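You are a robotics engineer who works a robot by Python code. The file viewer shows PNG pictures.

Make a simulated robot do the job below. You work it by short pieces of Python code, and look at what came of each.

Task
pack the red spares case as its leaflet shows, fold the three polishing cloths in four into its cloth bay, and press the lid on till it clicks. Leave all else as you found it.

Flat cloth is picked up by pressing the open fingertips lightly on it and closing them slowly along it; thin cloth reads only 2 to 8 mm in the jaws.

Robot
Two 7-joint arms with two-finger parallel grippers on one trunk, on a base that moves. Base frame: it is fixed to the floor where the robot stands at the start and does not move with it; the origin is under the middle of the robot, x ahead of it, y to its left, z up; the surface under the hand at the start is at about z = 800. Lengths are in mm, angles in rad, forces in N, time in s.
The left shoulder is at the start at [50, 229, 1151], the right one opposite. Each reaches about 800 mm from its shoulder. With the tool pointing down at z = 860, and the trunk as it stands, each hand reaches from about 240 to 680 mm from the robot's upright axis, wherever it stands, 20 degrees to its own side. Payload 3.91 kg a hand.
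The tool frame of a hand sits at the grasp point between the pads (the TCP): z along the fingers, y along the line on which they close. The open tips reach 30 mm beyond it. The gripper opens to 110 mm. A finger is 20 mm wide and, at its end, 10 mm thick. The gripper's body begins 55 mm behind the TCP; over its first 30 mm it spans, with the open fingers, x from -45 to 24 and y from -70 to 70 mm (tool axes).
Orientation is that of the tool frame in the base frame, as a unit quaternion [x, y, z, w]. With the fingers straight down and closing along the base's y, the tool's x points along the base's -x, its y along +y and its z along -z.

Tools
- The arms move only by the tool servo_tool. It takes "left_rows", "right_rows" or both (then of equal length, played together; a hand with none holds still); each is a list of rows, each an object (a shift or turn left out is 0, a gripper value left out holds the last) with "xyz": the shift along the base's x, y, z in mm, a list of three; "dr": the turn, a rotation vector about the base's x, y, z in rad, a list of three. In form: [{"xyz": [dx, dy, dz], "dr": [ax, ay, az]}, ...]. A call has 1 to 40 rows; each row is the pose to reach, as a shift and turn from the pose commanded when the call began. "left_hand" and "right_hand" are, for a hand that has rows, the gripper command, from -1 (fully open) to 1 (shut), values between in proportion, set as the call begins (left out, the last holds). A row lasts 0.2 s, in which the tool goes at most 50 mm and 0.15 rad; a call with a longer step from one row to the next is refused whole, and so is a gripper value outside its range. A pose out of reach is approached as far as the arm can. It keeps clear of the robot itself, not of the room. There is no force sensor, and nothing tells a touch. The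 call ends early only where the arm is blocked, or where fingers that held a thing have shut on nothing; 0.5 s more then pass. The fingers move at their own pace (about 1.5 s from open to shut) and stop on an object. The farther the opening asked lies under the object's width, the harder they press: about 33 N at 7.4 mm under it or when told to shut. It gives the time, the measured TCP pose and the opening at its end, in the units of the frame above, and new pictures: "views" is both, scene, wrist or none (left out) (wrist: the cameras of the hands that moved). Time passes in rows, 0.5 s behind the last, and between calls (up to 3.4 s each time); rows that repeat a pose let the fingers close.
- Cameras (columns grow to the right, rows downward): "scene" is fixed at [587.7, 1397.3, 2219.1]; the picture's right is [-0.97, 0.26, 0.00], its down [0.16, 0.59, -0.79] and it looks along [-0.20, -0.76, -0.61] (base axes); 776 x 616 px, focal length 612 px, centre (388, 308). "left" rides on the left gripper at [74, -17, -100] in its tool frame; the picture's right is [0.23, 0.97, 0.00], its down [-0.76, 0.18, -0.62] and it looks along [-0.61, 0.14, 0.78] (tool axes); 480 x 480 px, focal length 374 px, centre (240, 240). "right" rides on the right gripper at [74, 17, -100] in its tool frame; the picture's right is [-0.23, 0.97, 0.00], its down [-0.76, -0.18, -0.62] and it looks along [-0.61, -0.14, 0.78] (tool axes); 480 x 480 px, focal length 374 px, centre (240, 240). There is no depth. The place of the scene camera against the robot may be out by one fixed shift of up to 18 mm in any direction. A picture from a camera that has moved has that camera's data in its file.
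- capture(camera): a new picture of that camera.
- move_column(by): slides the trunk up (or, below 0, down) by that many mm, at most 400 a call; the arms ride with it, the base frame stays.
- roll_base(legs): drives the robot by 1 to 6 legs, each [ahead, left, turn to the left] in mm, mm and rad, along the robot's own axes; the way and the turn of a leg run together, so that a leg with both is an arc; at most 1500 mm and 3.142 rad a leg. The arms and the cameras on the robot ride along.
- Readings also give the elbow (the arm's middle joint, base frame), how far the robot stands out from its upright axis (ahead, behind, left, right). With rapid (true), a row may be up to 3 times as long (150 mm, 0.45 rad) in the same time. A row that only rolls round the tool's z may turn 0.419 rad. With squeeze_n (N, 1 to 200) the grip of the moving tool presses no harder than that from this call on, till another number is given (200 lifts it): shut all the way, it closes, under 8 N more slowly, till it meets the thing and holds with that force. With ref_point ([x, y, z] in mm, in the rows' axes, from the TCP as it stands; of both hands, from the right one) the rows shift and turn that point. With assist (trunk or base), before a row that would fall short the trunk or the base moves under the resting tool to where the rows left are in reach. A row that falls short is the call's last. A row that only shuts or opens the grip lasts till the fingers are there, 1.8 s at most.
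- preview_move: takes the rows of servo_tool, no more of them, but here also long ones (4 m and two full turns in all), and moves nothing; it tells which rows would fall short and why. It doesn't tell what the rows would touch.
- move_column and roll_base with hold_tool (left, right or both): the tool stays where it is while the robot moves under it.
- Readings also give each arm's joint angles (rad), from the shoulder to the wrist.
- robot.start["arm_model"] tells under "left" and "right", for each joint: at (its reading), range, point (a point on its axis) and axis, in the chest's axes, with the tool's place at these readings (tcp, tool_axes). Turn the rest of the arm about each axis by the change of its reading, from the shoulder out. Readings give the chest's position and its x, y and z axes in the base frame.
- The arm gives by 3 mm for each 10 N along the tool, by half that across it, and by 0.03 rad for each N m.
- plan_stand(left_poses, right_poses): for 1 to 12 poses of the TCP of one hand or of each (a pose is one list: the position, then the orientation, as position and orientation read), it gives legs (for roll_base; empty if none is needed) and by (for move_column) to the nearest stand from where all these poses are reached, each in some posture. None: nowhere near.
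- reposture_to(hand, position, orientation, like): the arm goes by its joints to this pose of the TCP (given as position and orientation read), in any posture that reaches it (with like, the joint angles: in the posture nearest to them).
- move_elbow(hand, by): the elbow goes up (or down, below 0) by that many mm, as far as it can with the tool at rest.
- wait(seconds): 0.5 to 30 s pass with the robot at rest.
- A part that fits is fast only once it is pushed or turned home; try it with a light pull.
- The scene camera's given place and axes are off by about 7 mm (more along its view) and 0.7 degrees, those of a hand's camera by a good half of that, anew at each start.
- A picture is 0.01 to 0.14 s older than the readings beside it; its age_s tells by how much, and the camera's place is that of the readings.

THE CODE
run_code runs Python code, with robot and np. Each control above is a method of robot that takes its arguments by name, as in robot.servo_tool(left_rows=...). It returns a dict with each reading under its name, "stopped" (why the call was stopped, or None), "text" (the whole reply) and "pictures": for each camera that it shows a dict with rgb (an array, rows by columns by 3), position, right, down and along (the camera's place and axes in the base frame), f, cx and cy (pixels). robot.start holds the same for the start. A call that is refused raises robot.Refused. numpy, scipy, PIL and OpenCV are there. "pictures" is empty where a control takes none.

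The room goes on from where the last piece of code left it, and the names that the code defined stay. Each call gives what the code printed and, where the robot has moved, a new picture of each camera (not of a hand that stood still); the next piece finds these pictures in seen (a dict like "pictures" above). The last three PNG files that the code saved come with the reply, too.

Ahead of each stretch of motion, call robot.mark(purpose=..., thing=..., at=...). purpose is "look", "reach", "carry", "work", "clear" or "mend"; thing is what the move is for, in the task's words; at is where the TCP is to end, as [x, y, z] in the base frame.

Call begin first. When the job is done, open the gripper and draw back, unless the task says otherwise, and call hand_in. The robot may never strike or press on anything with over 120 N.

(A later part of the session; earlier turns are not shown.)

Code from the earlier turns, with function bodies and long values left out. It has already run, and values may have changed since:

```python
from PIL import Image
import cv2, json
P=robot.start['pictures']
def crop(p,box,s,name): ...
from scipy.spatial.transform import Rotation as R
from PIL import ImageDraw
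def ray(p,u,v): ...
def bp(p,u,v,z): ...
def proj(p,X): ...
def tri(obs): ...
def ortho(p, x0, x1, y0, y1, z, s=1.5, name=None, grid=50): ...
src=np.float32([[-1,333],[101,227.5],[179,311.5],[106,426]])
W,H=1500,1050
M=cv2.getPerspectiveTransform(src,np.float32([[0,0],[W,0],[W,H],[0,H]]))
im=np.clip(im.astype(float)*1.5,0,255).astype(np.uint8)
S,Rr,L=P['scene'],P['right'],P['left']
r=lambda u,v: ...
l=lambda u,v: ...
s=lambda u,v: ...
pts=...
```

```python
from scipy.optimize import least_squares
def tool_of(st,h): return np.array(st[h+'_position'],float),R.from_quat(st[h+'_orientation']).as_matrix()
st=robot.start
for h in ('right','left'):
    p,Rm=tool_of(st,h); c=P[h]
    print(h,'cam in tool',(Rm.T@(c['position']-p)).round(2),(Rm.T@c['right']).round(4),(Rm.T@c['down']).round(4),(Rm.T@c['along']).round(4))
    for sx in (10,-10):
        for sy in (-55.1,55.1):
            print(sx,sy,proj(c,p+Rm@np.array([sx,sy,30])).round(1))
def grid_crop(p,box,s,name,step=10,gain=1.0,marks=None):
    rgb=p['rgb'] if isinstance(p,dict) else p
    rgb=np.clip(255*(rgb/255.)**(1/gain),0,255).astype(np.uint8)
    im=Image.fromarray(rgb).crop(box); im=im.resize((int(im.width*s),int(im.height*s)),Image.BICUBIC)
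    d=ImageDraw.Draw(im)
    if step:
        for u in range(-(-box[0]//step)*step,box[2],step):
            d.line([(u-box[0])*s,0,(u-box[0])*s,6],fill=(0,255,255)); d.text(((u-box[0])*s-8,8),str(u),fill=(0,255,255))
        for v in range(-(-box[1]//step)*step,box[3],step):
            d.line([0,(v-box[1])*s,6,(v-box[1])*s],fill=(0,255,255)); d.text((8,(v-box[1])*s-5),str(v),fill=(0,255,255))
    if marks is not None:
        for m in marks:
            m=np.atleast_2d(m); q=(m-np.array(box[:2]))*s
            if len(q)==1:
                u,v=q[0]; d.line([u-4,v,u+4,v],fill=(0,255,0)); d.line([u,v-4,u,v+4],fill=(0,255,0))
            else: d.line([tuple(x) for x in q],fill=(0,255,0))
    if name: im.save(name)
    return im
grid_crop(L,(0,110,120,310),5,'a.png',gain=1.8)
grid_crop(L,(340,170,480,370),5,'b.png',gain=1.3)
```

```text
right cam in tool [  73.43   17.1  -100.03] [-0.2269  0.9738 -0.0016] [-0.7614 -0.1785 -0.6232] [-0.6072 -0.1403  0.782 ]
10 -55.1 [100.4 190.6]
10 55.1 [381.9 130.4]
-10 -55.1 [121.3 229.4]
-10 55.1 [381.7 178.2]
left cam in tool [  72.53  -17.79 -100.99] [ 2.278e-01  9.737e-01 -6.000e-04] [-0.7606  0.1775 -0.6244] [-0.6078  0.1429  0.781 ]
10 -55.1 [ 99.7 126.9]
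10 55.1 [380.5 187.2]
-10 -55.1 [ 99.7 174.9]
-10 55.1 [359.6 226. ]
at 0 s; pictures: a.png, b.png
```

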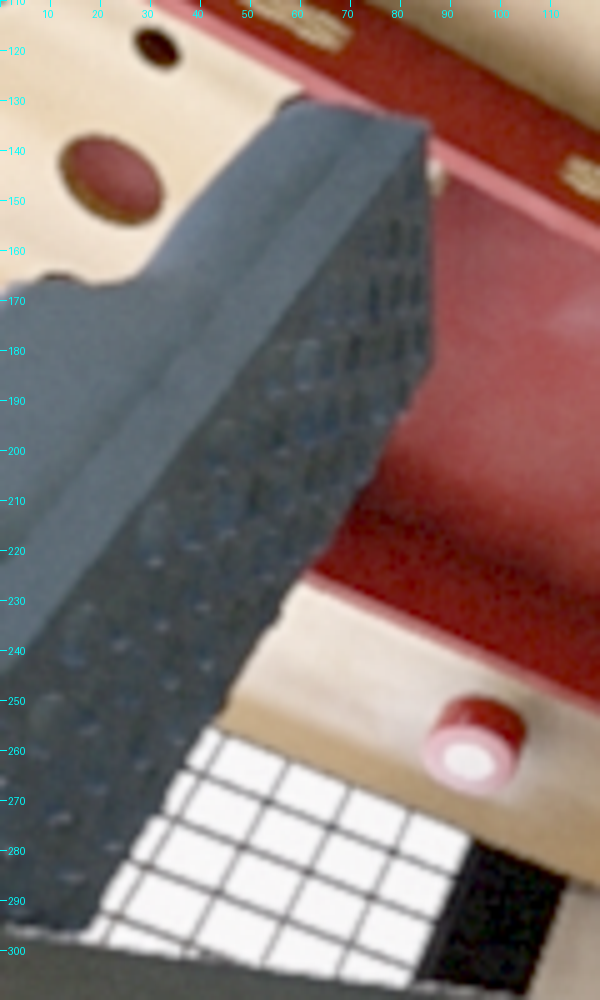

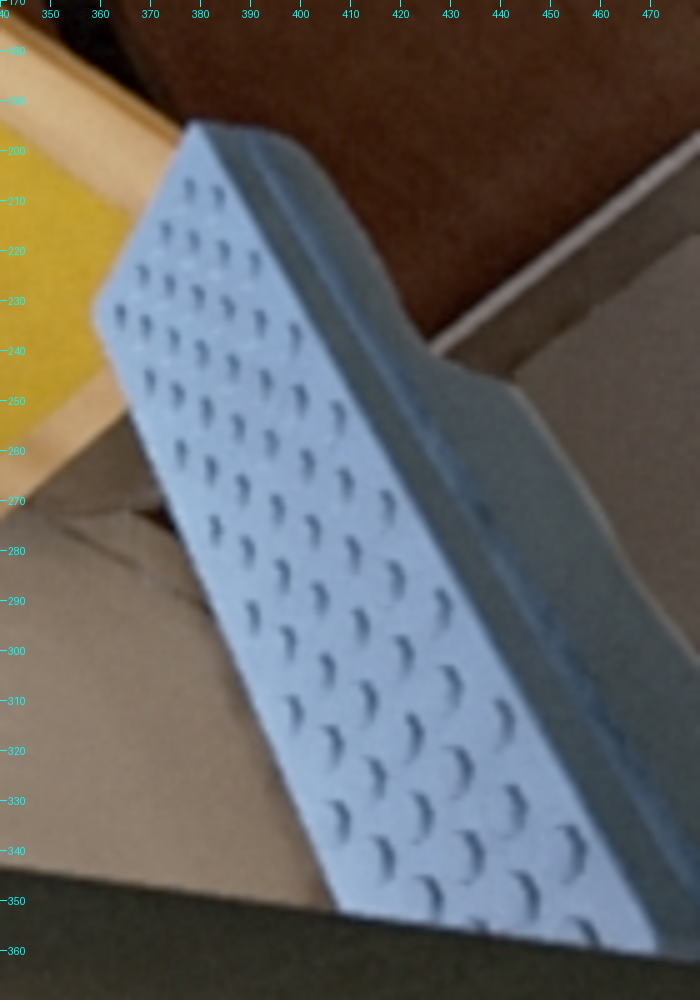

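```python
p,Rm=tool_of(st,'left')
def on_tool_plane(c,p,Rm,u,v,x=10):
    o=Rm.T@(c['position']-p); d=Rm.T@ray(c,u,v); return o+d*(x-o[0])/d[0]
for uv in [(379.3,193.8),(390,195),(400,199),(412,215),(424,240),(443,247),(480,302),(470,358),(85.5,134),(60,130),(45,145),(29,165),(0,168),(0,240)]:
    print(uv,on_tool_plane(L,p,Rm,*uv).round(1))
# bundle with priors
def cam_corr(c,dp,dr):
    Q=R.from_rotvec(dr).as_matrix(); o=dict(c); o['position']=c['position']+dp
    for k in('right','down','along'): o[k]=Q@c[k]
    return o
names=list(pts); X0=np.array([tri(pts[k])[0] for k in names])
def res(x):
    cams={id(S):cam_corr(S,x[0:3],x[3:6]),id(Rr):cam_corr(Rr,x[6:9],x[9:12]),id(L):cam_corr(L,x[12:15],x[15:18])}
    X=x[18:].reshape(-1,3); out=[]
    for k,Xi in zip(names,X):
        for c,u,v in pts[k]: out+=list((proj(cams[id(c)],Xi)-[u,v])/0.5)
    out+=list(x[0:3]/10)+list(x[3:6]/0.008)+list(x[6:9]/3)+list(x[9:12]/0.007)+list(x[12:15]/3)+list(x[15:18]/0.007)
    g=lambda k:X[names.index(k)][2]
    out+=[(g('caseFRt')-g(k))/0.5 for k in('caseBRt','caseBLt','caseFLt')]+[(g('yFR')-g(k))/1 for k in('yBR','yBL')]+[(g('caseFLb')-g('yFR')+2)/1.5]
    return np.array(out)
sol=least_squares(res,np.r_[np.zeros(18),X0.ravel()]); x=sol.x; print(sol.cost,x[:18].reshape(6,3).round(4))
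X=x[18:].reshape(-1,3); XP=dict(zip(names,X))
d=XP['caseFLt']-XP['caseFRt']; TH=-np.arctan2(d[0],d[1]); print('heading',np.degrees(TH))
RT=R.from_euler('z',TH).as_matrix()
for k in names: print(k,XP[k].round(1),(RT.T@XP[k]).round(1))
Sc=cam_corr(S,x[0:3],x[3:6]); SC=(x[0:3].copy(),x[3:6].copy())
zt=XP['yFR'][2]-2
for k,uv in dict(FL=(276.5,540.5),FR=(338,323.5),BL=(77,518),BR=(190,313.5)).items(): print(k,(RT.T@bp(Sc,*uv,zt)).round(0))
for k,uv in dict(legM=(339,466),legR=(366,350)).items(): print(k,(RT.T@bp(Sc,*uv,0)).round(0))
```

```text
(379.3, 193.8) [10.  52.7 24.1]
(390, 195) [10.  57.6 25. ]
(400, 199) [10.  61.3 23.4]
(412, 215) [10.  62.3 12.8]
(424, 240) [10.  60.7 -2.5]
(443, 247) [10.  66.9 -4.5]
(480, 302) [ 10.   67.  -28.9]
(470, 358) [ 10.   52.7 -49.4]
(85.5, 134) [ 10.  -57.6  22.2]
(60, 130) [ 10.  -65.7  21.3]
(45, 145) [ 10.  -65.9   9.2]
(29, 165) [ 10.  -65.2  -3.9]
(0, 168) [ 10.  -70.9  -8.2]
(0, 240) [ 10.  -57.8 -36.2]
16.642121497391507 [[ 1.01486e+01 -2.21290e+00 -8.44200e-01]
 [ 3.00000e-04 -5.50000e-03  9.60000e-03]
 [ 5.59200e-01  1.92300e-01 -8.67200e-01]
 [-2.60000e-03  4.80000e-03 -3.00000e-04]
 [-1.47260e+00  6.80000e-03  9.43200e-01]
 [ 3.90000e-03 -5.00000e-03 -7.00000e-04]]
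heading -21.26841772631905
caseFRt [ 518.  -354.2  883.4] [ 611.2 -142.2  883.4]
caseBRt [ 715.3 -431.   883.4] [ 822.9 -142.2  883.4]
caseBLt [857.1 -66.4 883.4] [822.8 249.  883.4]
caseFLt [660.3  11.5 883.5] [611.2 250.3 883.5]
caseFLb [662.6   9.3 817.8] [614.1 249.  817.8]
green [ 478.2 -280.9  846.2] [547.5 -88.3 846.2]
blue [574.7  -2.9 855.3] [536.6 205.7 855.3]
black [699.4  74.7 853.1] [624.7 323.3 853.1]
red [ 920.4 -177.2  845.2] [922.  168.7 845.2]
gauge [854.4  10.5 842.9] [792.4 319.7 842.9]
brass [916.9 -90.9 857.7] [887.4 247.9 857.7]
white [ 819.4 -324.1  846.3] [881.1  -4.8 846.3]
copper [ 809.1 -421.6  850.7] [906.9 -99.4 850.7]
steel [ 883.8 -347.4  845. ] [949.6  -3.2 845. ]
holeC [ 653.5 -300.5  843.7] [718.  -43.  843.7]
holeFM [ 597.8 -278.8  843.2] [658.2 -43.  843.2]
yFR [583.  208.7 817.2] [467.6 406.  817.2]
yBR [831.  107.2 817.1] [735.5 401.3 817.1]
yBL [929.6 351.  817.1] [739.  664.3 817.1]
FL [440. 701. 815.]
FR [ 445. -165.  815.]
BL [973. 699. 815.]
BR [1001. -161.  815.]
legM [ 485. -159.    0.]
legR [ 480. -936.    0.]
at 0 s; pictures: none, as the robot has not moved
```

```python
def on_y(c,u,v,y):
    d=ray(c,u,v); return c['position']+d*(y-c['position'][1])/d[1]
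for n,(u,v),y in [('knee',(409,465),120),('hip',(503,400),190),('pelvis front',(453,356),50),('chest low',(414,310),60),('chest',(418,275),60),('toe',(434,530),120),('thigh',(450,395),120)]:
    print(n,on_y(Sc,u,v,y).round(0))
def T2B(p): return RT@np.asarray(p,float)
def B2T(p): return RT.T@np.asarray(p,float)
R0=np.diag([-1.,1,-1])
def ori(yaw=0,tilt=0,roll=0):
    # table-frame orientation: yaw about z (deg), tilt>0: fingers lean toward the tool's front (away from camera); roll about the tool's forward axis
    return R.from_euler('z',yaw,degrees=True).as_matrix()@R.from_euler('y',-tilt,degrees=True).as_matrix()@R.from_euler('x',roll,degrees=True).as_matrix()@R0
def pose(p,O): return list(T2B(p))+list(R.from_matrix(RT@O).as_quat())
print(ori(0,20)[:,2])
ps=[pose([792,320,860],ori(55,0)),pose([881,-5,860],ori(0,0)),pose([922,169,860],ori(0,15)),pose([950,-3,860],ori(0,20)),pose([887,248,870],ori(0,15)),pose([778,-103,875],ori(55,0))]
print(robot.plan_stand(right_poses=ps))
# shelf and lid: scene picture only, height unknown
for z in (950,1000,1050):
    print(z,[B2T(bp(Sc,u,v,z)).round(0) for u,v in [(106,436),(290.5,140),(183,305),(230,232),(168,229),(173.5,256),(21,427)]])
```

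```text
knee [206. 120. 500.]
hip [-74. 190. 817.]
pelvis front [ 48.  50. 907.]
chest low [ 184.   60. 1127.]
chest [ 175.   60. 1249.]
toe [ 97. 120.  62.]
thigh [ 76. 120. 809.]
[ 0.34202014  0.         -0.93969262]
{'stopped': None, 'text': 'legs: [[300.0, 150.0, 0.0], [0.0, 0.0, 0.262]]\nby: -100.0', 'legs': [[300.0, 150.0, 0.0], [0.0, 0.0, 0.262]], 'by': -100.0, 'pictures': {}}
950 [array([936., 535., 950.]), array([  935., -1474.,   950.]), array([951., -42., 950.]), array([ 948., -529.,  950.]), array([1207., -524.,  950.]), array([1105., -333.,  950.]), array([1181.,  532.,  950.])]
1000 [array([ 901.,  573., 1000.]), array([  900., -1356.,  1000.]), array([ 916.,   20., 1000.]), array([ 913., -449., 1000.]), array([1162., -444., 1000.]), array([1064., -260., 1000.]), array([1136.,  570., 1000.])]
1050 [array([ 866.,  612., 1050.]), array([  865., -1238.,  1050.]), array([ 880.,   81., 1050.]), array([ 877., -368., 1050.]), array([1116., -363., 1050.]), array([1022., -187., 1050.]), array([1092.,  609., 1050.])]
at 0 s; pictures: scene
```

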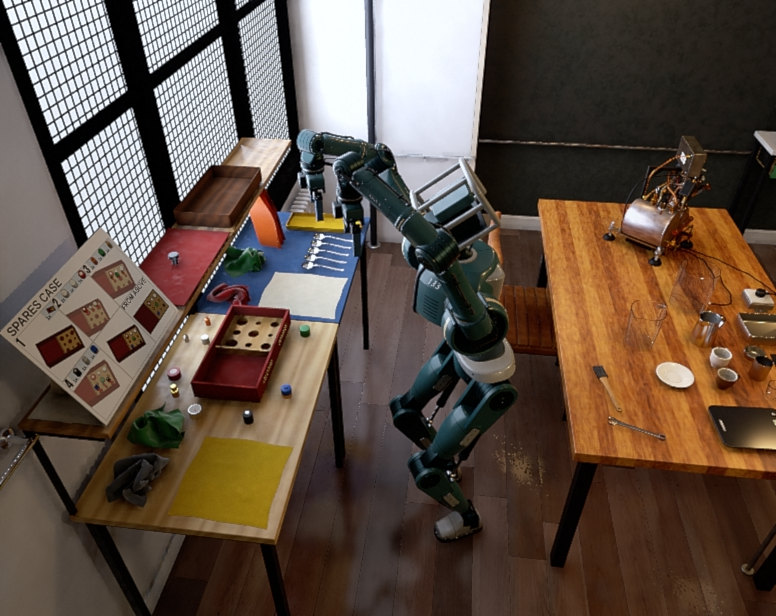

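```python
LOG=[]
def keep(st,tag=''):
    global ST
    ST=st
    for h,c in st.get('pictures',{}).items():
        e=dict(c); e['name']=h; e['tag']=tag
        if h!='scene': e['tp'],e['tR']=tool_of(st,h); e['open']=st[h+'_opening']
        LOG.append(e)
    return st
keep(robot.start,'start')
def leg_to(u,v,head=None):
    x,y,h=ST['robot x, y, heading']; head=TH if head is None else head
    d=T2B([u,v,0])[:2]-[x,y]; d=np.array([[np.cos(h),np.sin(h)],[-np.sin(h),np.cos(h)]])@d
    th=head-h
    if abs(th)>1e-4:
        M=np.array([[np.sin(th),-(1-np.cos(th))],[1-np.cos(th),np.sin(th)]])/th; d=np.linalg.solve(M,d)
    return [float(d[0]),float(d[1]),float(th)]
lg=leg_to(240,200); print(lg)
robot.mark(purpose='reach',thing='the spares beside the red case',at=[float(a) for a in T2B([643,-43,1341])])
st=keep(robot.roll_base(legs=[lg]),'stand1'); print(st['text'])
print(B2T(st['robot x, y, heading'][:2]+[0]))
```

```text
[275.34710163609674, 151.7020355176584, -0.37120391601379366]
time_s: 2.4
left_position: [628.8, 15.2, 1387.8]
left_orientation: [0.182, 0.983, -0.001, -0.001]
left_opening: 110.2
left_joint angles: [2.73, 0.108, -1.974, 1.007, 2.676, -2.016, 0.913]
left_elbow: [544.0, 265.0, 1433.0]
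right_position: [578.8, -270.3, 1340.7]
right_orientation: [0.179, 0.984, -0.004, 0.003]
right_opening: 110.2
right_joint angles: [-0.456, 2.566, 1.049, 1.255, 2.367, -2.012, 0.607]
right_elbow: [317.0, -320.9, 1388.9]
trunk travel left (down, up): [-371.0, 132.0]
robot x, y, heading: [289.1, 101.6, -0.362]
stands out: [450.0, 300.0, 320.0, 460.0]
chest position: [288.3, 100.6, 1151.4]
chest axes: [[0.9349, -0.355, -0.0006], [0.355, 0.9349, 0.0], [0.0006, -0.0002, 1.0]]
[232.55563777 199.5476017    0.        ]
at 2 s; pictures: scene, right, left
```

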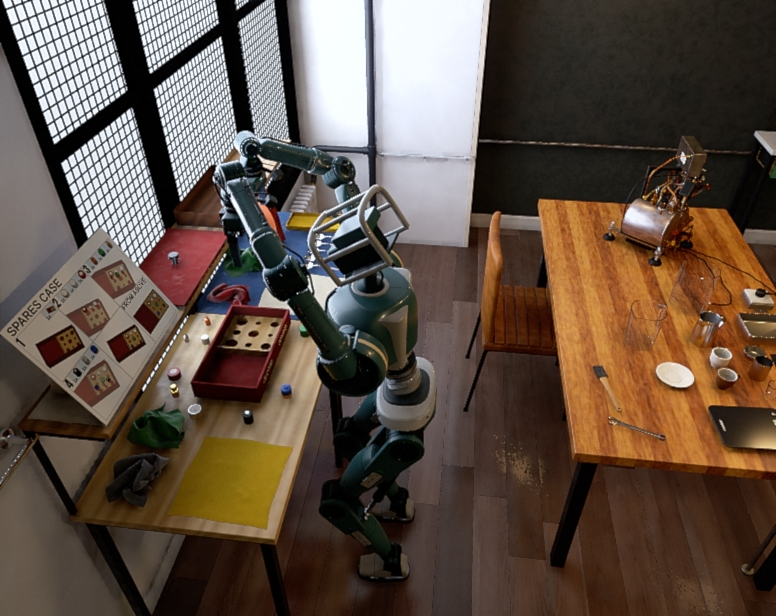

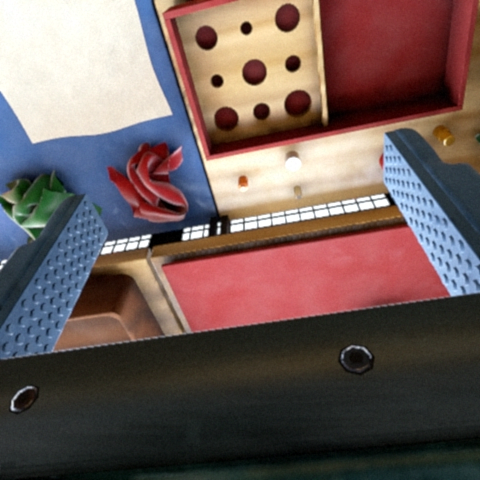

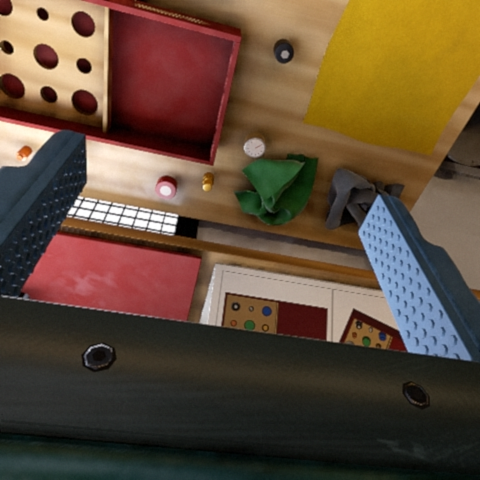

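```python
P1=st['pictures']; R1,L1,S1=P1['right'],P1['left'],P1['scene']
grid_crop(R1,(140,0,480,340),4,'a.png',20,gain=1.2)
grid_crop(L1,(0,0,340,340),4,'b.png',20,gain=1.2)
im=grid_crop(L1,(190,240,420,360),6,None,0,gain=1.2).rotate(180); im.save('c.png')
```

```text
Traceback (most recent call last):
  File "code9", line 2, in <module>
    P1=st['pictures']; R1,L1,S1=P1['right'],P1['left'],P1['scene']
                                ~~^^^^^^^^^
KeyError: 'right'
at 2 s; pictures: none, as the robot has not moved
```

```python
print({k:{a:(b if a!='rgb' else 0) for a,b in v.items()} for k,v in seen.items()})
def cap(h,tag=''):
    s_=robot.capture(camera=h); 
    global ST
    if 'left_position' in s_: ST=s_
    c=dict(s_['pictures'][h]); c['name']=h; c['tag']=tag
    if h!='scene': c['tp'],c['tR']=tool_of(ST,h); c['open']=ST[h+'_opening']
    LOG.append(c); return c
R1,L1,S1=cap('right','stand1'),cap('left','stand1'),cap('scene','stand1')
print(ST['text'])
grid_crop(R1,(140,0,480,340),4,'a.png',20,gain=1.2)
grid_crop(L1,(0,0,340,340),4,'b.png',20,gain=1.2)
im=grid_crop(L1,(190,240,420,360),6,None,0,gain=1.2).rotate(180); im.save('c.png')
```

```text
{'scene': {'position': array([ 587.7, 1397.3, 2219.1]), 'right': array([-0.9663,  0.2574,  0.    ]), 'down': array([ 0.1575,  0.5911, -0.7911]), 'along': array([-0.2036, -0.7644, -0.6117]), 'f': 611.7, 'cx': 388.0, 'cy': 308.0, 'age_s': 0.044, 'rgb': 0}, 'right': {'position': array([ 515.6, -227.4, 1439.9]), 'right': array([ 0.5546,  0.8321, -0.0042]), 'down': array([ 0.6476, -0.4285,  0.6302]), 'along': array([ 0.5225, -0.3521, -0.7765]), 'f': 373.9, 'cx': 240.0, 'cy': 240.0, 'age_s': 0.03, 'rgb': 0}, 'left': {'position': array([ 555.2,   25. , 1488.8]), 'right': array([ 0.1366,  0.9906, -0.0018]), 'down': array([ 0.776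 , -0.1058,  0.6218]), 'along': array([ 0.6158, -0.0863, -0.7832]), 'f': 373.9, 'cx': 240.0, 'cy': 240.0, 'age_s': 0.048, 'rgb': 0}}
time_s: 2.4
left_position: [628.8, 15.2, 1387.8]
left_orientation: [0.182, 0.983, -0.001, -0.001]
left_opening: 110.2
left_joint angles: [2.73, 0.108, -1.974, 1.007, 2.676, -2.016, 0.913]
left_elbow: [544.0, 265.0, 1433.0]
right_position: [578.8, -270.3, 1340.7]
right_orientation: [0.179, 0.984, -0.004, 0.003]
right_opening: 110.2
right_joint angles: [-0.456, 2.566, 1.049, 1.255, 2.367, -2.012, 0.607]
right_elbow: [317.0, -320.9, 1388.9]
trunk travel left (down, up): [-371.0, 132.0]
robot x, y, heading: [289.1, 101.6, -0.362]
stands out: [450.0, 300.0, 320.0, 460.0]
chest position: [288.3, 100.6, 1151.4]
chest axes: [[0.9349, -0.355, -0.0006], [0.355, 0.9349, 0.0], [0.0006, -0.0002, 1.0]]
at 2 s; pictures: a.png, b.png, c.png
```

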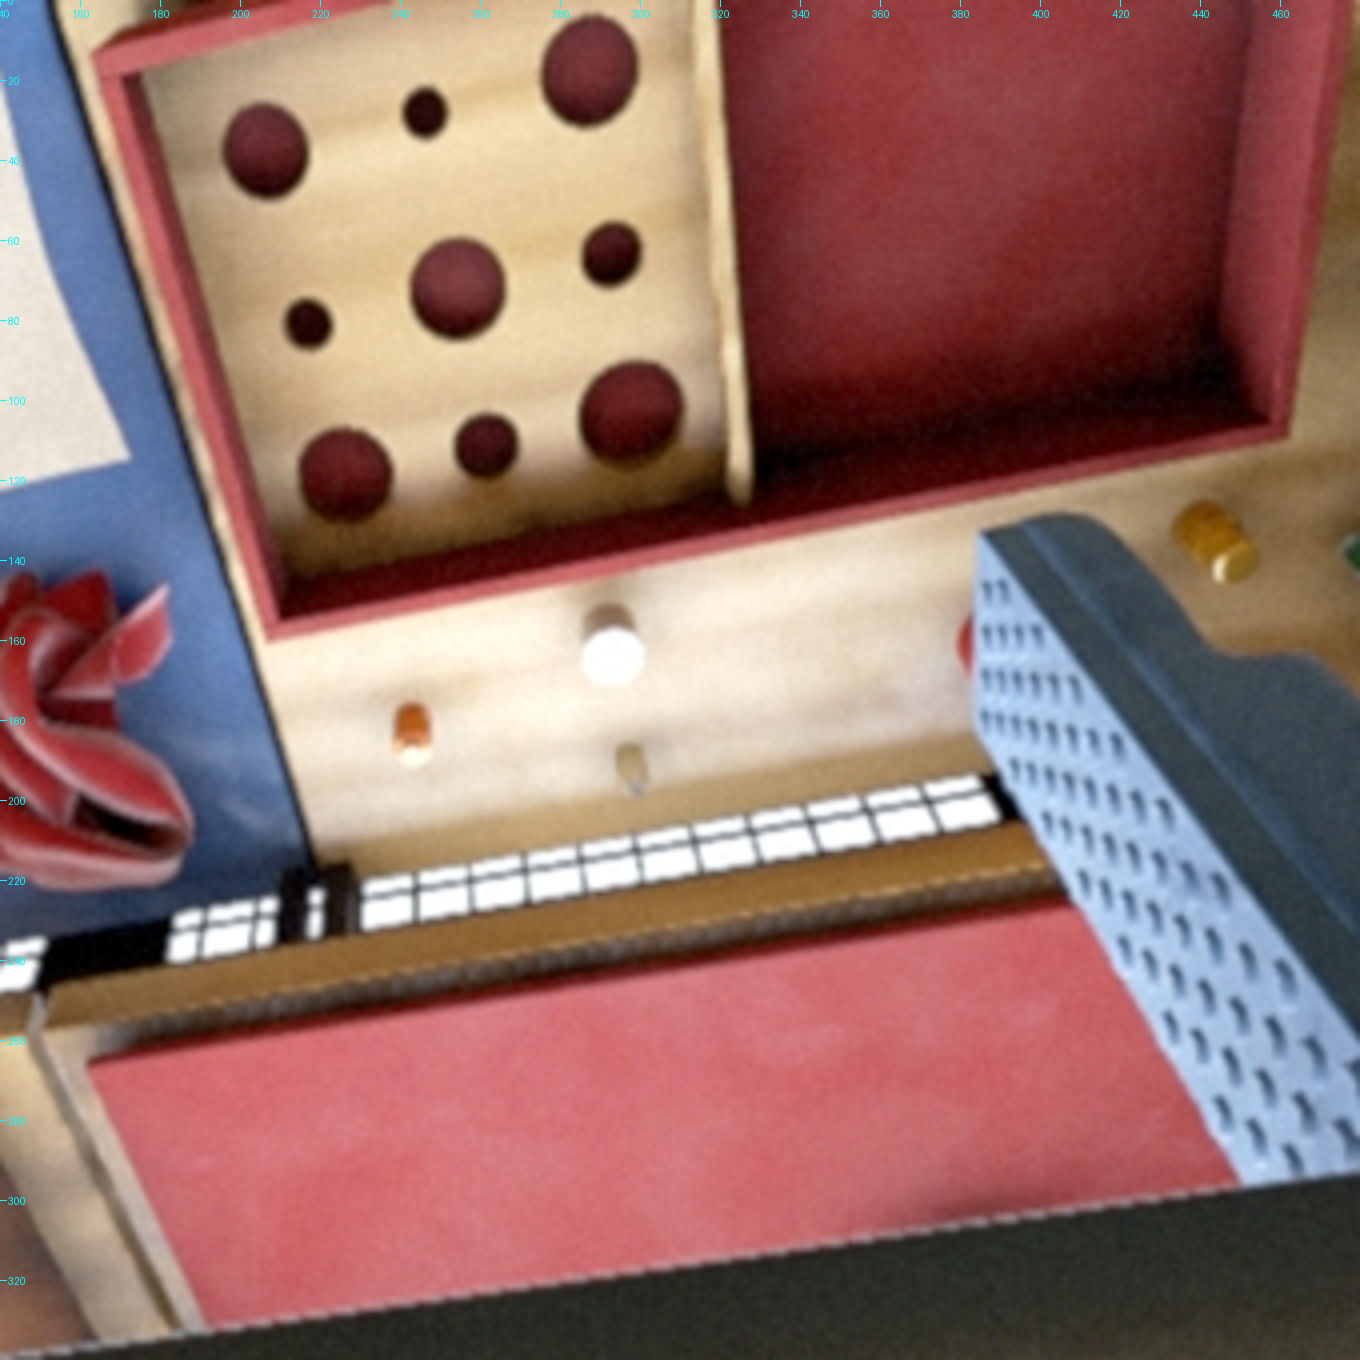

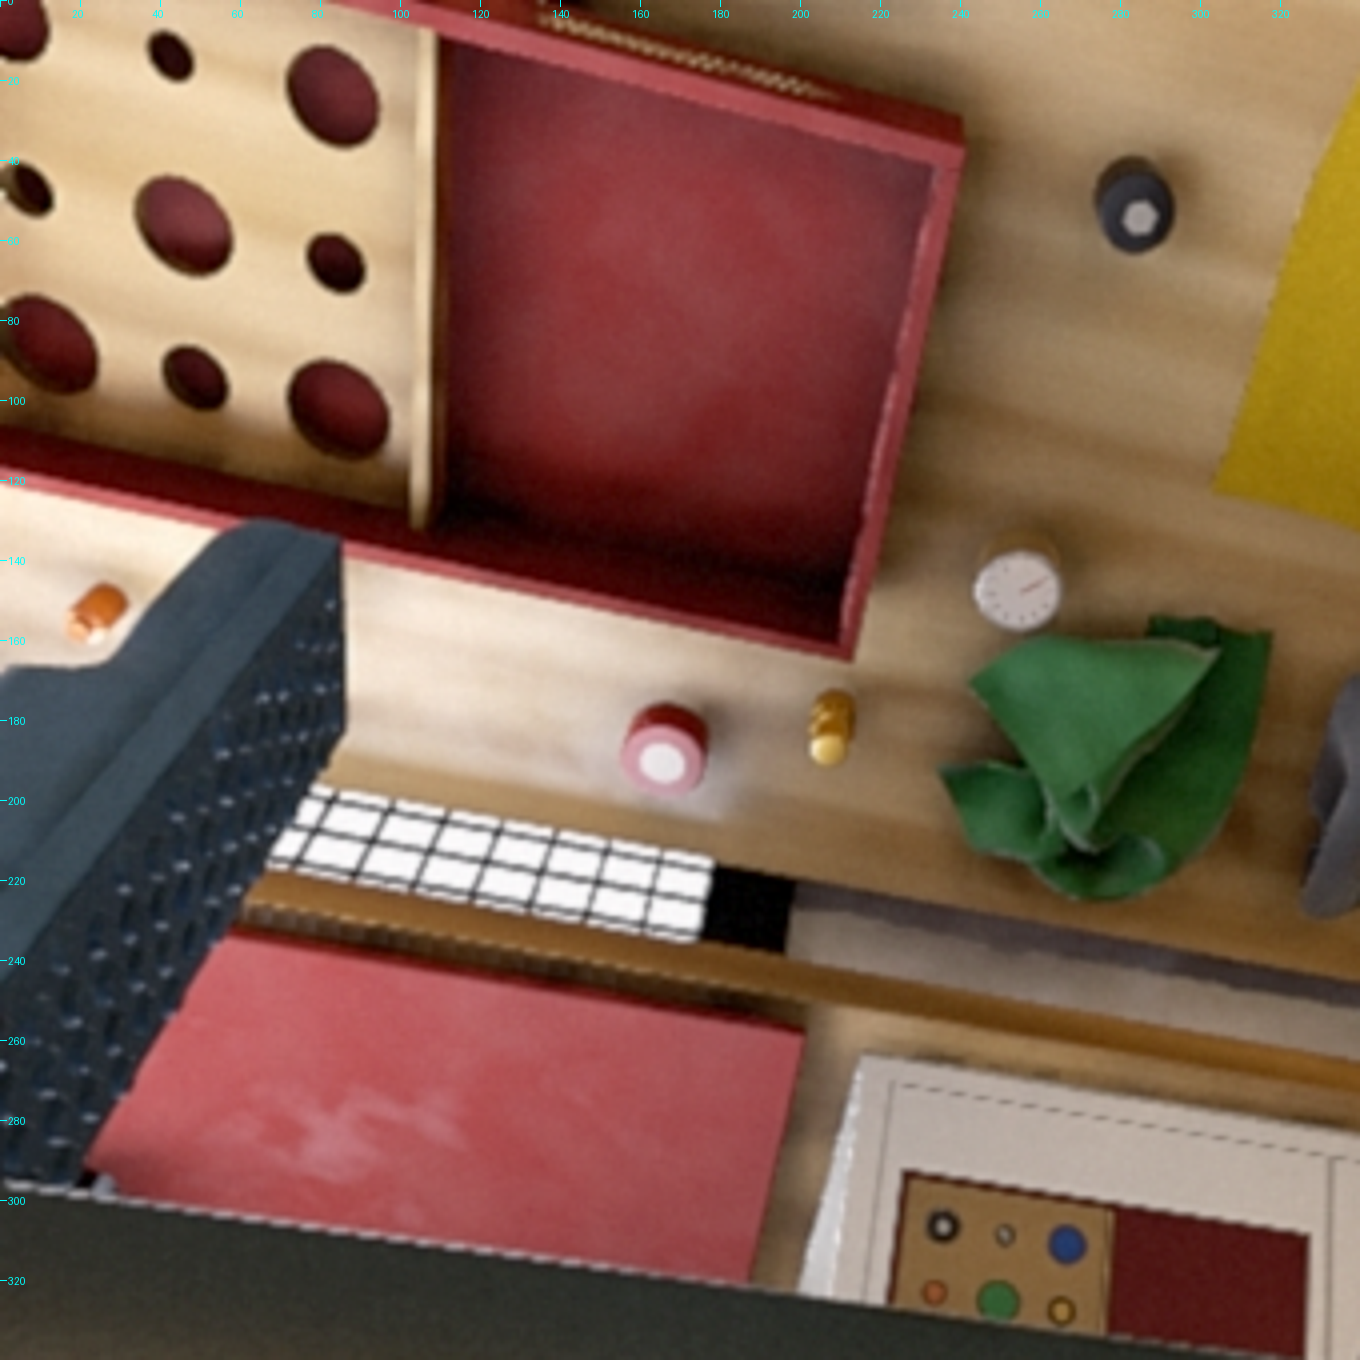

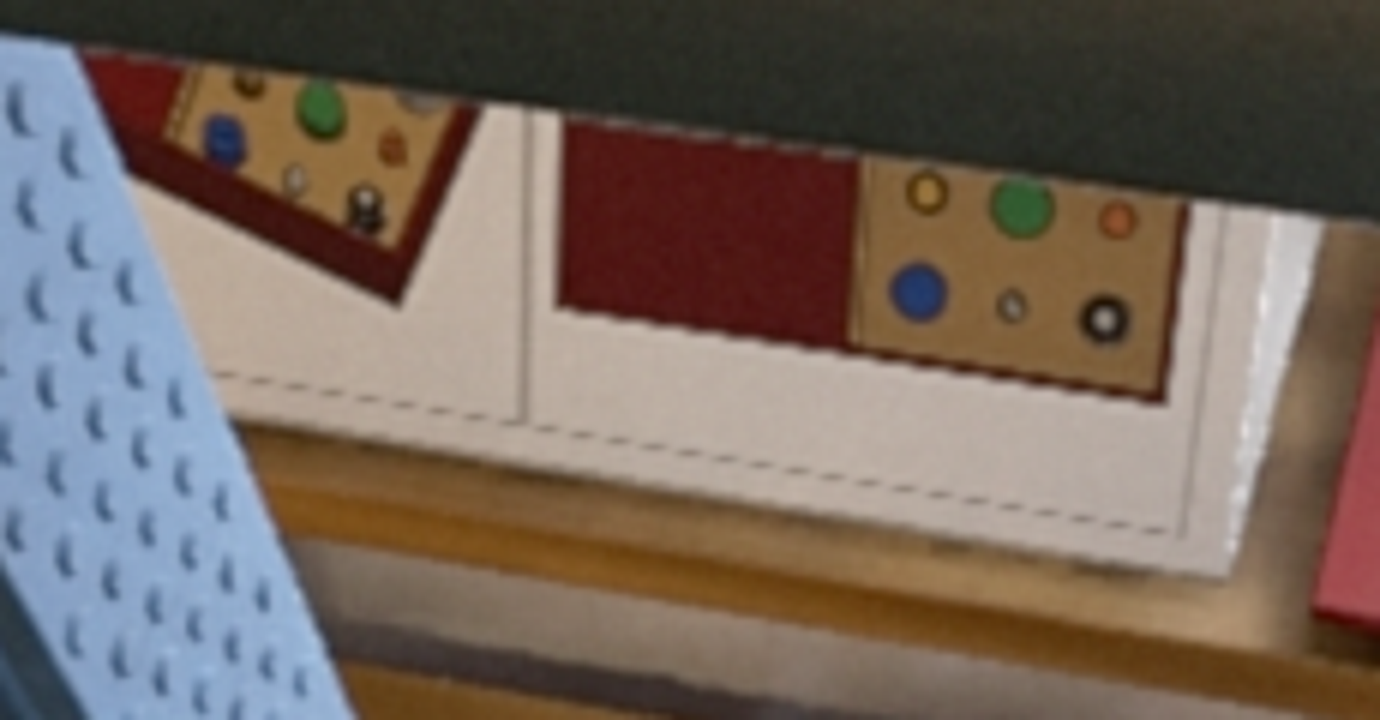

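```python
from scipy.ndimage import map_coordinates, gaussian_filter
# all measuring in the table frame (u ahead, v left)
CAL={'right':np.zeros(6),'left':np.zeros(6),'scene':np.r_[SC[0],SC[1]]}
def C(e,cal=None,pe=None):
    cal=CAL[e['name']] if cal is None else cal
    pe=e.get('pe',np.zeros(6)) if pe is None else pe
    A=np.stack([e['right'],e['down'],e['along']],1); U_,_,Vt=np.linalg.svd(A); A=U_@Vt; pos=np.array(e['position'],float)
    if e['name']=='scene':
        pos=pos+cal[:3]; A=R.from_rotvec(cal[3:]).as_matrix()@A
    else:
        pos=pos+A@cal[:3]; A=A@R.from_rotvec(cal[3:]).as_matrix()
        pos=pos+pe[:3]; A=R.from_rotvec(pe[3:]).as_matrix()@A
    A=RT.T@A
    return dict(position=RT.T@pos,right=A[:,0],down=A[:,1],along=A[:,2],f=e['f'],cx=e['cx'],cy=e['cy'],rgb=e['rgb'],name=e['name'])
def samp(img,uv): return map_coordinates(img,[uv[...,1]-.5,uv[...,0]-.5],order=1,mode='nearest')
def bpz(c,uv,z):
    uv=np.asarray(uv,float); d=c['along']+np.multiply.outer((uv[...,0]-c['cx'])/c['f'],c['right'])+np.multiply.outer((uv[...,1]-c['cy'])/c['f'],c['down'])
    return c['position']+d*((z-c['position'][2])/d[...,2])[...,None]
def circ(cen,r,n=48,a0=0,a1=2*np.pi):
    a=np.linspace(a0,a1,n); return np.asarray(cen,float)+r*np.stack([np.cos(a),np.sin(a),0*a],1)
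def fit_hole(c,cen,r,search=(7,3,2),ch=1,sign=1):
    g=gaussian_filter(c['rgb'][...,ch].astype(float),0.6); cen=np.array(cen,float)
    for sr in search:
        a=np.linspace(0,2*np.pi,60,endpoint=False); t=np.linspace(-sr,sr,41)
        dirs=np.stack([np.cos(a),np.sin(a),0*a],1)
        X=cen+dirs[:,None,:]*np.maximum(r+t,0.5)[None,:,None]; uv=proj(c,X)
        ok=(uv.min((1,2))>1)&(uv[...,0].max(1)<c['rgb'].shape[1]-1)&(uv[...,1].max(1)<c['rgb'].shape[0]-1)
        pr=samp(g,uv); gr=sign*np.gradient(pr,axis=1); gr=gaussian_filter(gr,(0,1.5)); i=gr.argmax(1); ok&=(i>0)&(i<40)
        if ok.sum()<25: return None
        E=X[np.arange(60),i][ok][:,:2]
        f=least_squares(lambda q:np.linalg.norm(E-q[:2],axis=1)-q[2],[*cen[:2],r],loss='cauchy',f_scale=0.3)
        cen[:2]=f.x[:2]; r=f.x[2]
    return cen,r,np.median(np.abs(f.fun)),ok.sum()
def ortho(c,x0,x1,y0,y1,z,s=1.5,name=None,grid=50,gain=1.0,marks=None):
    xs=x1-(np.arange(int((x1-x0)*s))+.5)/s; ys=y1-(np.arange(int((y1-y0)*s))+.5)/s
    X,Y=np.meshgrid(xs,ys,indexing='ij')
    uv=(proj(c,np.stack([X,Y,np.full_like(X,z)],-1))-.5).astype(np.float32)
    im=cv2.remap(np.ascontiguousarray(c['rgb']),uv[...,0],uv[...,1],cv2.INTER_CUBIC)
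    im=np.clip(255*(im/255.)**(1/gain),0,255).astype(np.uint8)
    I=Image.fromarray(im); d=ImageDraw.Draw(I)
    if grid:
        for x in np.arange(np.ceil(x0/grid)*grid,x1,grid):
            d.text((2,(x1-x)*s-5),str(int(x)),fill=(0,255,255))
            for y in np.arange(np.ceil(y0/grid)*grid,y1,grid):
                u,v=(y1-y)*s,(x1-x)*s
                d.line([u-3,v,u+3,v],fill=(0,255,255)); d.line([u,v-3,u,v+3],fill=(0,255,255))
        for y in np.arange(np.ceil(y0/grid)*grid,y1,grid): d.text(((y1-y)*s-10,2),str(int(y)),fill=(0,255,255))
    for m in (marks or []):
        m=np.atleast_2d(m); q=np.stack([(y1-m[:,1])*s,(x1-m[:,0])*s],1)
        if len(q)==1: u,v=q[0]; d.ellipse([u-4,v-4,u+4,v+4],outline=(255,0,255))
        else: d.line([tuple(x) for x in q],fill=(255,0,255))
    if name: I.save(name)
    return I
S0,R0e,L0e=[e for n in('scene','right','left') for e in LOG[:3] if e['name']==n]
HN={'red':(1,1),'white':(1,0),'gauge':(1,-1),'brass':(0,1),'green':(0,0),'copper':(0,-1),'blue':(-1,1),'steel':(-1,0),'black':(-1,-1)}
HR={'red':21,'white':13.5,'gauge':20,'brass':11.5,'green':18,'copper':9,'blue':17,'steel':8,'black':15.5}
init={id(R0e):dict(red=(268,208),white=(237.7,204.3),gauge=(207.2,200),brass=(274.2,180.6),green=(242.5,176),copper=(210.3,172),blue=(281.4,150),steel=(247.8,145.2),black=(213.8,140)),
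id(R1):dict(red=(297.7,103),white=(261.5,111.3),gauge=(226.3,118.5),brass=(293,63.5),green=(254.5,72),copper=(217,81),blue=(287.5,17.7),steel=(246,28),black=(206.5,37.7)),
id(L1):dict(red=(84.7,102.3),white=(49,94.3),brass=(84,65.7),green=(46,56.3),copper=(7,47),blue=(83.3,24),steel=(42.7,14)),
id(L0e):dict(green=(22.5,145.7),steel=(31.4,119.5)),
id(S0):{k:(80+u/4,260+v/4) for k,(u,v) in dict(red=(605,331),white=(627,289),gauge=(647,246),brass=(674,340),green=(693,294),copper=(713,252),blue=(742,345),steel=(762,301),black=(778,257)).items()}}
OBS=[]
for e in (R0e,R1,L1,L0e,S0):
    c=C(e)
    for k,uv in init[id(e)].items():
        f=fit_hole(c,bpz(c,uv,843),HR[k],(4,3,2))
        if f is None: continue
        print(e['name'],e['tag'],k,f[0].round(1),round(f[1],1),round(f[2],2),f[3]); OBS.append((e,'h_'+k,proj(c,f[0]),0.25 if e['name']!='scene' else 0.4))
```

```text
right start red [783.4  19.1 843. ] 21.3 0.37 53
right start white [783.4 -39.9 843. ] 13.3 0.34 58
right start gauge [782.9 -98.6 843. ] 19.7 0.37 56
right start brass [722.2  18.6 843. ] 10.7 0.35 60
right start green [721.6 -40.  843. ] 17.8 0.33 60
right start copper [722.1 -98.3 843. ] 8.8 0.42 59
right start blue [661.   18.5 843. ] 16.6 0.26 60
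right start steel [661.2 -39.9 843. ] 7.2 0.43 59
right start black [660.7 -98.3 843. ] 15.2 0.22 60
right stand1 red [783.2  18.1 843. ] 21.2 0.24 59
right stand1 white [783.6 -40.2 843. ] 13.2 0.31 59
right stand1 gauge [783.4 -98.9 843. ] 19.8 0.35 58
right stand1 brass [722.9  17.9 843. ] 11.2 0.2 60
right stand1 green [722.5 -40.2 843. ] 18.2 0.18 60
right stand1 copper [722.6 -98.5 843. ] 9.2 0.2 60
right stand1 blue [662.4  18.  843. ] 17.0 0.14 60
right stand1 steel [662.4 -40.2 843. ] 7.9 0.17 60
right stand1 black [662.2 -98.2 843. ] 15.4 0.15 60
left stand1 red [778.2  15.1 843. ] 21.5 0.21 60
left stand1 white [778.4 -43.6 843. ] 13.5 0.23 60
left stand1 brass [717.6  15.1 843. ] 11.3 0.23 60
left stand1 green [717.6 -43.4 843. ] 18.5 0.19 60
left stand1 copper [ 718.1 -102.   843. ] 9.4 0.19 46
left stand1 blue [657.4  15.2 843. ] 17.0 0.21 60
left stand1 steel [657.5 -43.4 843. ] 8.0 0.19 60
left start green [717.8 -45.7 843. ] 18.4 0.25 58
left start steel [657.8 -45.5 843. ] 7.5 0.28 59
scene start red [780.5  14.8 843. ] 19.7 0.38 36
scene start white [779.7 -43.3 843. ] 11.7 0.37 41
scene start gauge [ 779.9 -103.8  843. ] 18.6 0.56 35
scene start brass [717.9  16.6 843. ] 8.9 0.49 46
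scene start green [718.6 -43.6 843. ] 17.0 0.5 40
scene start copper [ 718.6 -101.1  843. ] 7.7 0.4 38
scene start blue [659.7  16.7 843. ] 15.2 0.52 48
scene start steel [659.3 -40.6 843. ] 6.0 0.3 38
scene start black [658.9 -99.2 843. ] 14.0 0.48 48
at 2 s; pictures: none, as the robot has not moved
```

```python
mp={id(S):S0,id(Rr):R0e,id(L):L0e}
for k,o in pts.items():
    if k.startswith('hole'): continue
    for c,u,v in o: OBS.append((mp[id(c)],k,np.array([u,v]),0.7))
a=lambda u,v:np.array([140+u/4,v/4]); b=lambda u,v:np.array([u/4,v/4])
for k,uv in dict(caseFRt=a(94,58),caseBRt=a(268,641),caseBLt=a(1291,437),white=a(612,654),copper=a(413,750),brass=a(1234,562),steel=a(636,784),lidFR=a(90,1061),shelfRt=a(46,1031),shelfRb=a(50,986),wFRcorner=a(131,457),divB=a(741,503)).items(): OBS.append((R1,k,uv,0.6))
for k,uv in dict(caseFLt=b(966,149),caseBLt=b(853,661),caseFLb=b(962,117),black=b(1140,217),gauge=b(1018,589),red=b(662,762),brass=b(828,749),copper=b(87,627),yBR=b(1212,491),lidFL=b(805,1033),divB=b(420,528),leafBR=b(862,1056)).items(): OBS.append((L1,k,uv,0.6))
for k,uv in dict(lidFR=(120+441/4,130+409/4),lidFL=(120+256/4,130+703/4),leafBR=(894/5,215+480/5),wFRcorner=(80+783/4,260+47/4)).items():
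    if k!='wFRcorner': OBS.append((S0,k,np.array(uv),0.8))
OBS.append((R0e,'divB',np.array([160+495/4,30+805/4]),0.7))
def bundle(obs=None,verbose=True,pe_t=1.5,pe_r=0.003,extra=None):
    obs=OBS if obs is None else obs
    cnt={}
    for e,k,uv,sg in obs: cnt.setdefault(k,[]).append((e,uv))
    nm=[k for k in cnt if len(cnt[k])>=2]; obs=[o for o in obs if o[1] in nm]
    es=[]
    for o in obs:
        if not any(o[0] is e for e in es): es.append(o[0])
    X0=np.array([tri([(C(e),*uv) for e,uv in cnt[k]])[0] for k in nm])
    grp=[([nm.index(o[1]) for o in obs if o[0] is e],np.array([o[2] for o in obs if o[0] is e]),np.array([o[3] for o in obs if o[0] is e])) for e in es]
    hs=[i for i,k in enumerate(nm) if k.startswith('h_')]; cs=[i for i,k in enumerate(nm) if k.startswith('case') and k.endswith('t')]
    ne=len(es)
    def un(x): return dict(right=x[:6],left=x[6:12],scene=x[12:18]),x[18:18+6*ne].reshape(ne,6),x[18+6*ne:].reshape(-1,3)
    def res(x):
        cal,pe,X=un(x); out=[]
        for e,p_,(ii,uv,sg) in zip(es,pe,grp): out.append(((proj(C(e,cal[e['name']],p_),X[ii])-uv)/sg[:,None]).ravel())
        out+=[x[0:3]/2.5,x[3:6]/0.006,x[6:9]/2.5,x[9:12]/0.006,x[12:15]/10,x[15:18]/0.008,(pe[:,:3]/pe_t).ravel(),(pe[:,3:]/pe_r).ravel()]
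        out+=[(X[hs,2]-X[hs,2].mean())/0.1,(X[cs,2]-X[cs,2].mean())/0.3]
        if extra: out.append(extra(cal,dict(zip(nm,X))))
        return np.concatenate(out)
    x0=np.r_[CAL['right'],CAL['left'],CAL['scene'],np.concatenate([e.get('pe',np.zeros(6)) for e in es]),X0.ravel()]
    sol=least_squares(res,x0,loss='soft_l1',f_scale=2,x_scale='jac',max_nfev=40)
    cal,pe,X=un(sol.x); CAL.update({k:v.copy() for k,v in cal.items()})
    for e,p_ in zip(es,pe): e['pe']=p_.copy()
    XP=dict(zip(nm,X))
    if verbose:
        print('cost',round(sol.cost,1),len(sol.fun)-len(x0))
        for k,v in CAL.items(): print(k,v[:3].round(2),np.degrees(v[3:]).round(2))
        for e in es: print(e['name'],e['tag'],e['pe'][:3].round(1),np.degrees(e['pe'][3:]).round(2))
        for k in nm: print(k,XP[k].round(1),max(np.abs(proj(C(e),XP[k])-uv).max() for e,uv in cnt[k]).round(1))
    return XP
np.set_printoptions(suppress=True,linewidth=160)
XP=bundle()
def on_u(c,uv,u):
    d=ray(c,*uv); return c['position']+d*(u-c['position'][0])/d[0]
for z in (1125,1135,1145,1155):
    print(z,bpz(C(R1),a(46,1031),z).round(0),bpz(C(R1),a(50,986),z).round(0),bpz(C(R0e),(100,327),z).round(0),bpz(C(R0e),(100,338),z).round(0),bpz(C(S0),(106,436),z).round(0))
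```

```text
cost 22.0 123
right [-0.01  0.72  0.52] [ 0.45 -0.22 -0.16]
left [-0.57 -0.99 -0.74] [-0.15  0.19  0.14]
scene [12.27  4.16 -0.17] [ 0.01 -0.14  0.6 ]
right start [ 0.6 -0.2 -0.2] [0.04 0.08 0.01]
right stand1 [-0.2  0.2  0.2] [-0.07  0.05 -0.01]
left stand1 [-0.6 -0.5  0. ] [-0.01 -0.01  0.02]
left start [ 0.   0.4 -0. ] [ 0.07 -0.01 -0.01]
scene start [-0.  0. -0.] [ 0. -0.  0.]
h_red [779.4  15.6 839.1] 0.2
h_white [779.6 -43.2 839.1] 0.1
h_gauge [ 779.4 -102.   839.1] 0.4
h_brass [718.6  15.4 839. ] 0.3
h_green [718.4 -43.2 839.1] 0.1
h_copper [ 718.7 -101.7  839.1] 0.1
h_blue [658.   15.5 839. ] 0.4
h_steel [658.1 -43.1 839.1] 0.4
h_black [ 657.9 -101.5  839. ] 0.3
caseFRt [ 612.8 -143.8  878.2] 1.0
caseBRt [ 824.8 -144.   878.2] 0.4
caseBLt [824.2 251.  878.3] 1.0
caseFLt [612.  251.7 878.3] 1.6
caseFLb [611.9 250.4 817.5] 0.4
green [546.8 -89.1 841.4] 0.6
blue [535.4 206.3 851.5] 0.3
black [624.4 325.  848.7] 0.4
red [922.2 169.4 839.5] 0.3
gauge [791.5 320.5 837.9] 0.3
brass [886.8 249.  853. ] 0.7
white [880.9  -5.6 841.2] 0.3
copper [ 908.5 -100.6  843.5] 0.5
steel [950.3  -3.5 839.7] 0.1
yFR [466.5 407.4 811. ] 0.4
yBR [735.6 400.8 810.2] 0.9
yBL [738.3 666.7 811.7] 0.1
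lidFR [ 781.  -150.8 1179.5] 0.4
divB [818.4  53.5 852.8] 0.2
lidFL [ 783.9  245.9 1177.1] 0.0
leafBR [ 793.5  263.6 1171.8] 0.1
1125 [ 813. -185. 1125.] [ 798. -178. 1125.] [ 813. -220. 1125.] [ 838. -222. 1125.] [ 811.  676. 1125.]
1135 [ 805. -180. 1135.] [ 790. -173. 1135.] [ 800. -215. 1135.] [ 823. -217. 1135.] [ 804.  684. 1135.]
1145 [ 797. -175. 1145.] [ 783. -169. 1145.] [ 786. -211. 1145.] [ 809. -213. 1145.] [ 797.  692. 1145.]
1155 [ 789. -170. 1155.] [ 775. -164. 1155.] [ 773. -207. 1155.] [ 795. -209. 1155.] [ 790.  699. 1155.]
at 2 s; pictures: none, as the robot has not moved
```

```python
AM=robot.start['arm_model']
def chest(st=None):
    st=ST if st is None else st
    A=np.array(st['chest axes']).T
    return RT.T@np.array(st['chest position']),RT.T@A
print(chest())
def fk(h,q,ch=None):
    m=AM[h]; cp,cR=chest() if ch is None else ch
    Rm=np.eye(3); t=np.zeros(3); Pj=[];Ax=[]
    for i in range(7):
        p=np.array(m['point'][i]); ax=np.array(m['axis'][i]); ax=ax/np.linalg.norm(ax)
        Pj.append(Rm@p+t); Ax.append(Rm@ax)
        Q=R.from_rotvec(ax*(q[i]-m['at'][i])).as_matrix()
        t=Rm@(p-Q@p)+t; Rm=Rm@Q
    tcp=Rm@np.array(m['tcp'])+t; TA=Rm@np.array(m['tool_axes']).T
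    return cp+cR@tcp,cR@TA,cp+np.array(Pj)@cR.T,np.array(Ax)@cR.T
def tcp(h,st=None):
    st=ST if st is None else st
    p,Rm=tool_of(st,h); return RT.T@p,RT.T@Rm
for h in('left','right'):
    f=fk(h,ST[h+'_joint angles']); print(f[0].round(1),tcp(h)[0].round(1),f[2].round(0),B2T(ST[h+'_elbow']).round(0)); print(f[1].round(3),tcp(h)[1].round(3))
```

```text
(array([ 232.17286233,  198.32552029, 1151.4       ]), array([[ 0.99999704, -0.00830198,  0.00063168],
       [ 0.00830198,  0.99999704,  0.00003126],
       [-0.0006    ,  0.        ,  1.        ]]))
[ 580.5  242.1 1387.7] [ 580.5  242.3 1387.8] [[ 281.  363. 1151.]
 [ 280.  428. 1151.]
 [ 317.  438. 1236.]
 [ 412.  444. 1432.]
 [ 467.  387. 1490.]
 [ 581.  242. 1578.]
 [ 581.  242. 1523.]] [ 411.  444. 1433.]
[[-1.    -0.005 -0.002]
 [-0.005  1.    -0.002]
 [ 0.002 -0.002 -1.   ]] [[-1.    -0.005 -0.002]
 [-0.005  1.    -0.002]
 [ 0.002 -0.002 -1.   ]]
[ 637.4  -41.1 1340.2] [ 637.4  -41.9 1340.7] [[ 284.   34. 1151.]
 [ 284.  -30. 1151.]
 [ 319.  -81. 1221.]
 [ 413. -183. 1389.]
 [ 487. -148. 1443.]
 [ 636.  -40. 1530.]
 [ 637.  -40. 1475.]] [ 412. -184. 1389.]
[[-1.    -0.013  0.006]
 [-0.013  1.    -0.007]
 [-0.006 -0.007 -1.   ]] [[-1.    -0.011  0.007]
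 [-0.011  1.    -0.007]
 [-0.007 -0.007 -1.   ]]
at 2 s; pictures: none, as the robot has not moved
```

```python
def sph(c,X,r):
    u=proj(c,X); d=(X-c['position'])@c['along']; a=np.linspace(0,2*np.pi,40)
    return u+c['f']*r/d*np.stack([np.cos(a),np.sin(a)],1)
for e,st_,box,nm in((S0,robot.start,(285,115,425,275),'a.png'),(S1,ST,(200,115,370,285),'b.png')):
    c=C(e); mk=[]
    for h in('left','right'):
        f=fk(h,st_[h+'_joint angles'],chest(st_))
        mk+=[sph(c,f[2][5],50),sph(c,f[2][3],60),proj(c,f[0]),proj(c,f[0]+f[1]@[74,0,-100]),proj(c,f[0]+f[1]@[0,55,30]),proj(c,f[0]+f[1]@[0,-55,30])]
    grid_crop(c,box,7,nm,0,gain=1.6,marks=mk)
```

```text
at 2 s; pictures: a.png, b.png
```

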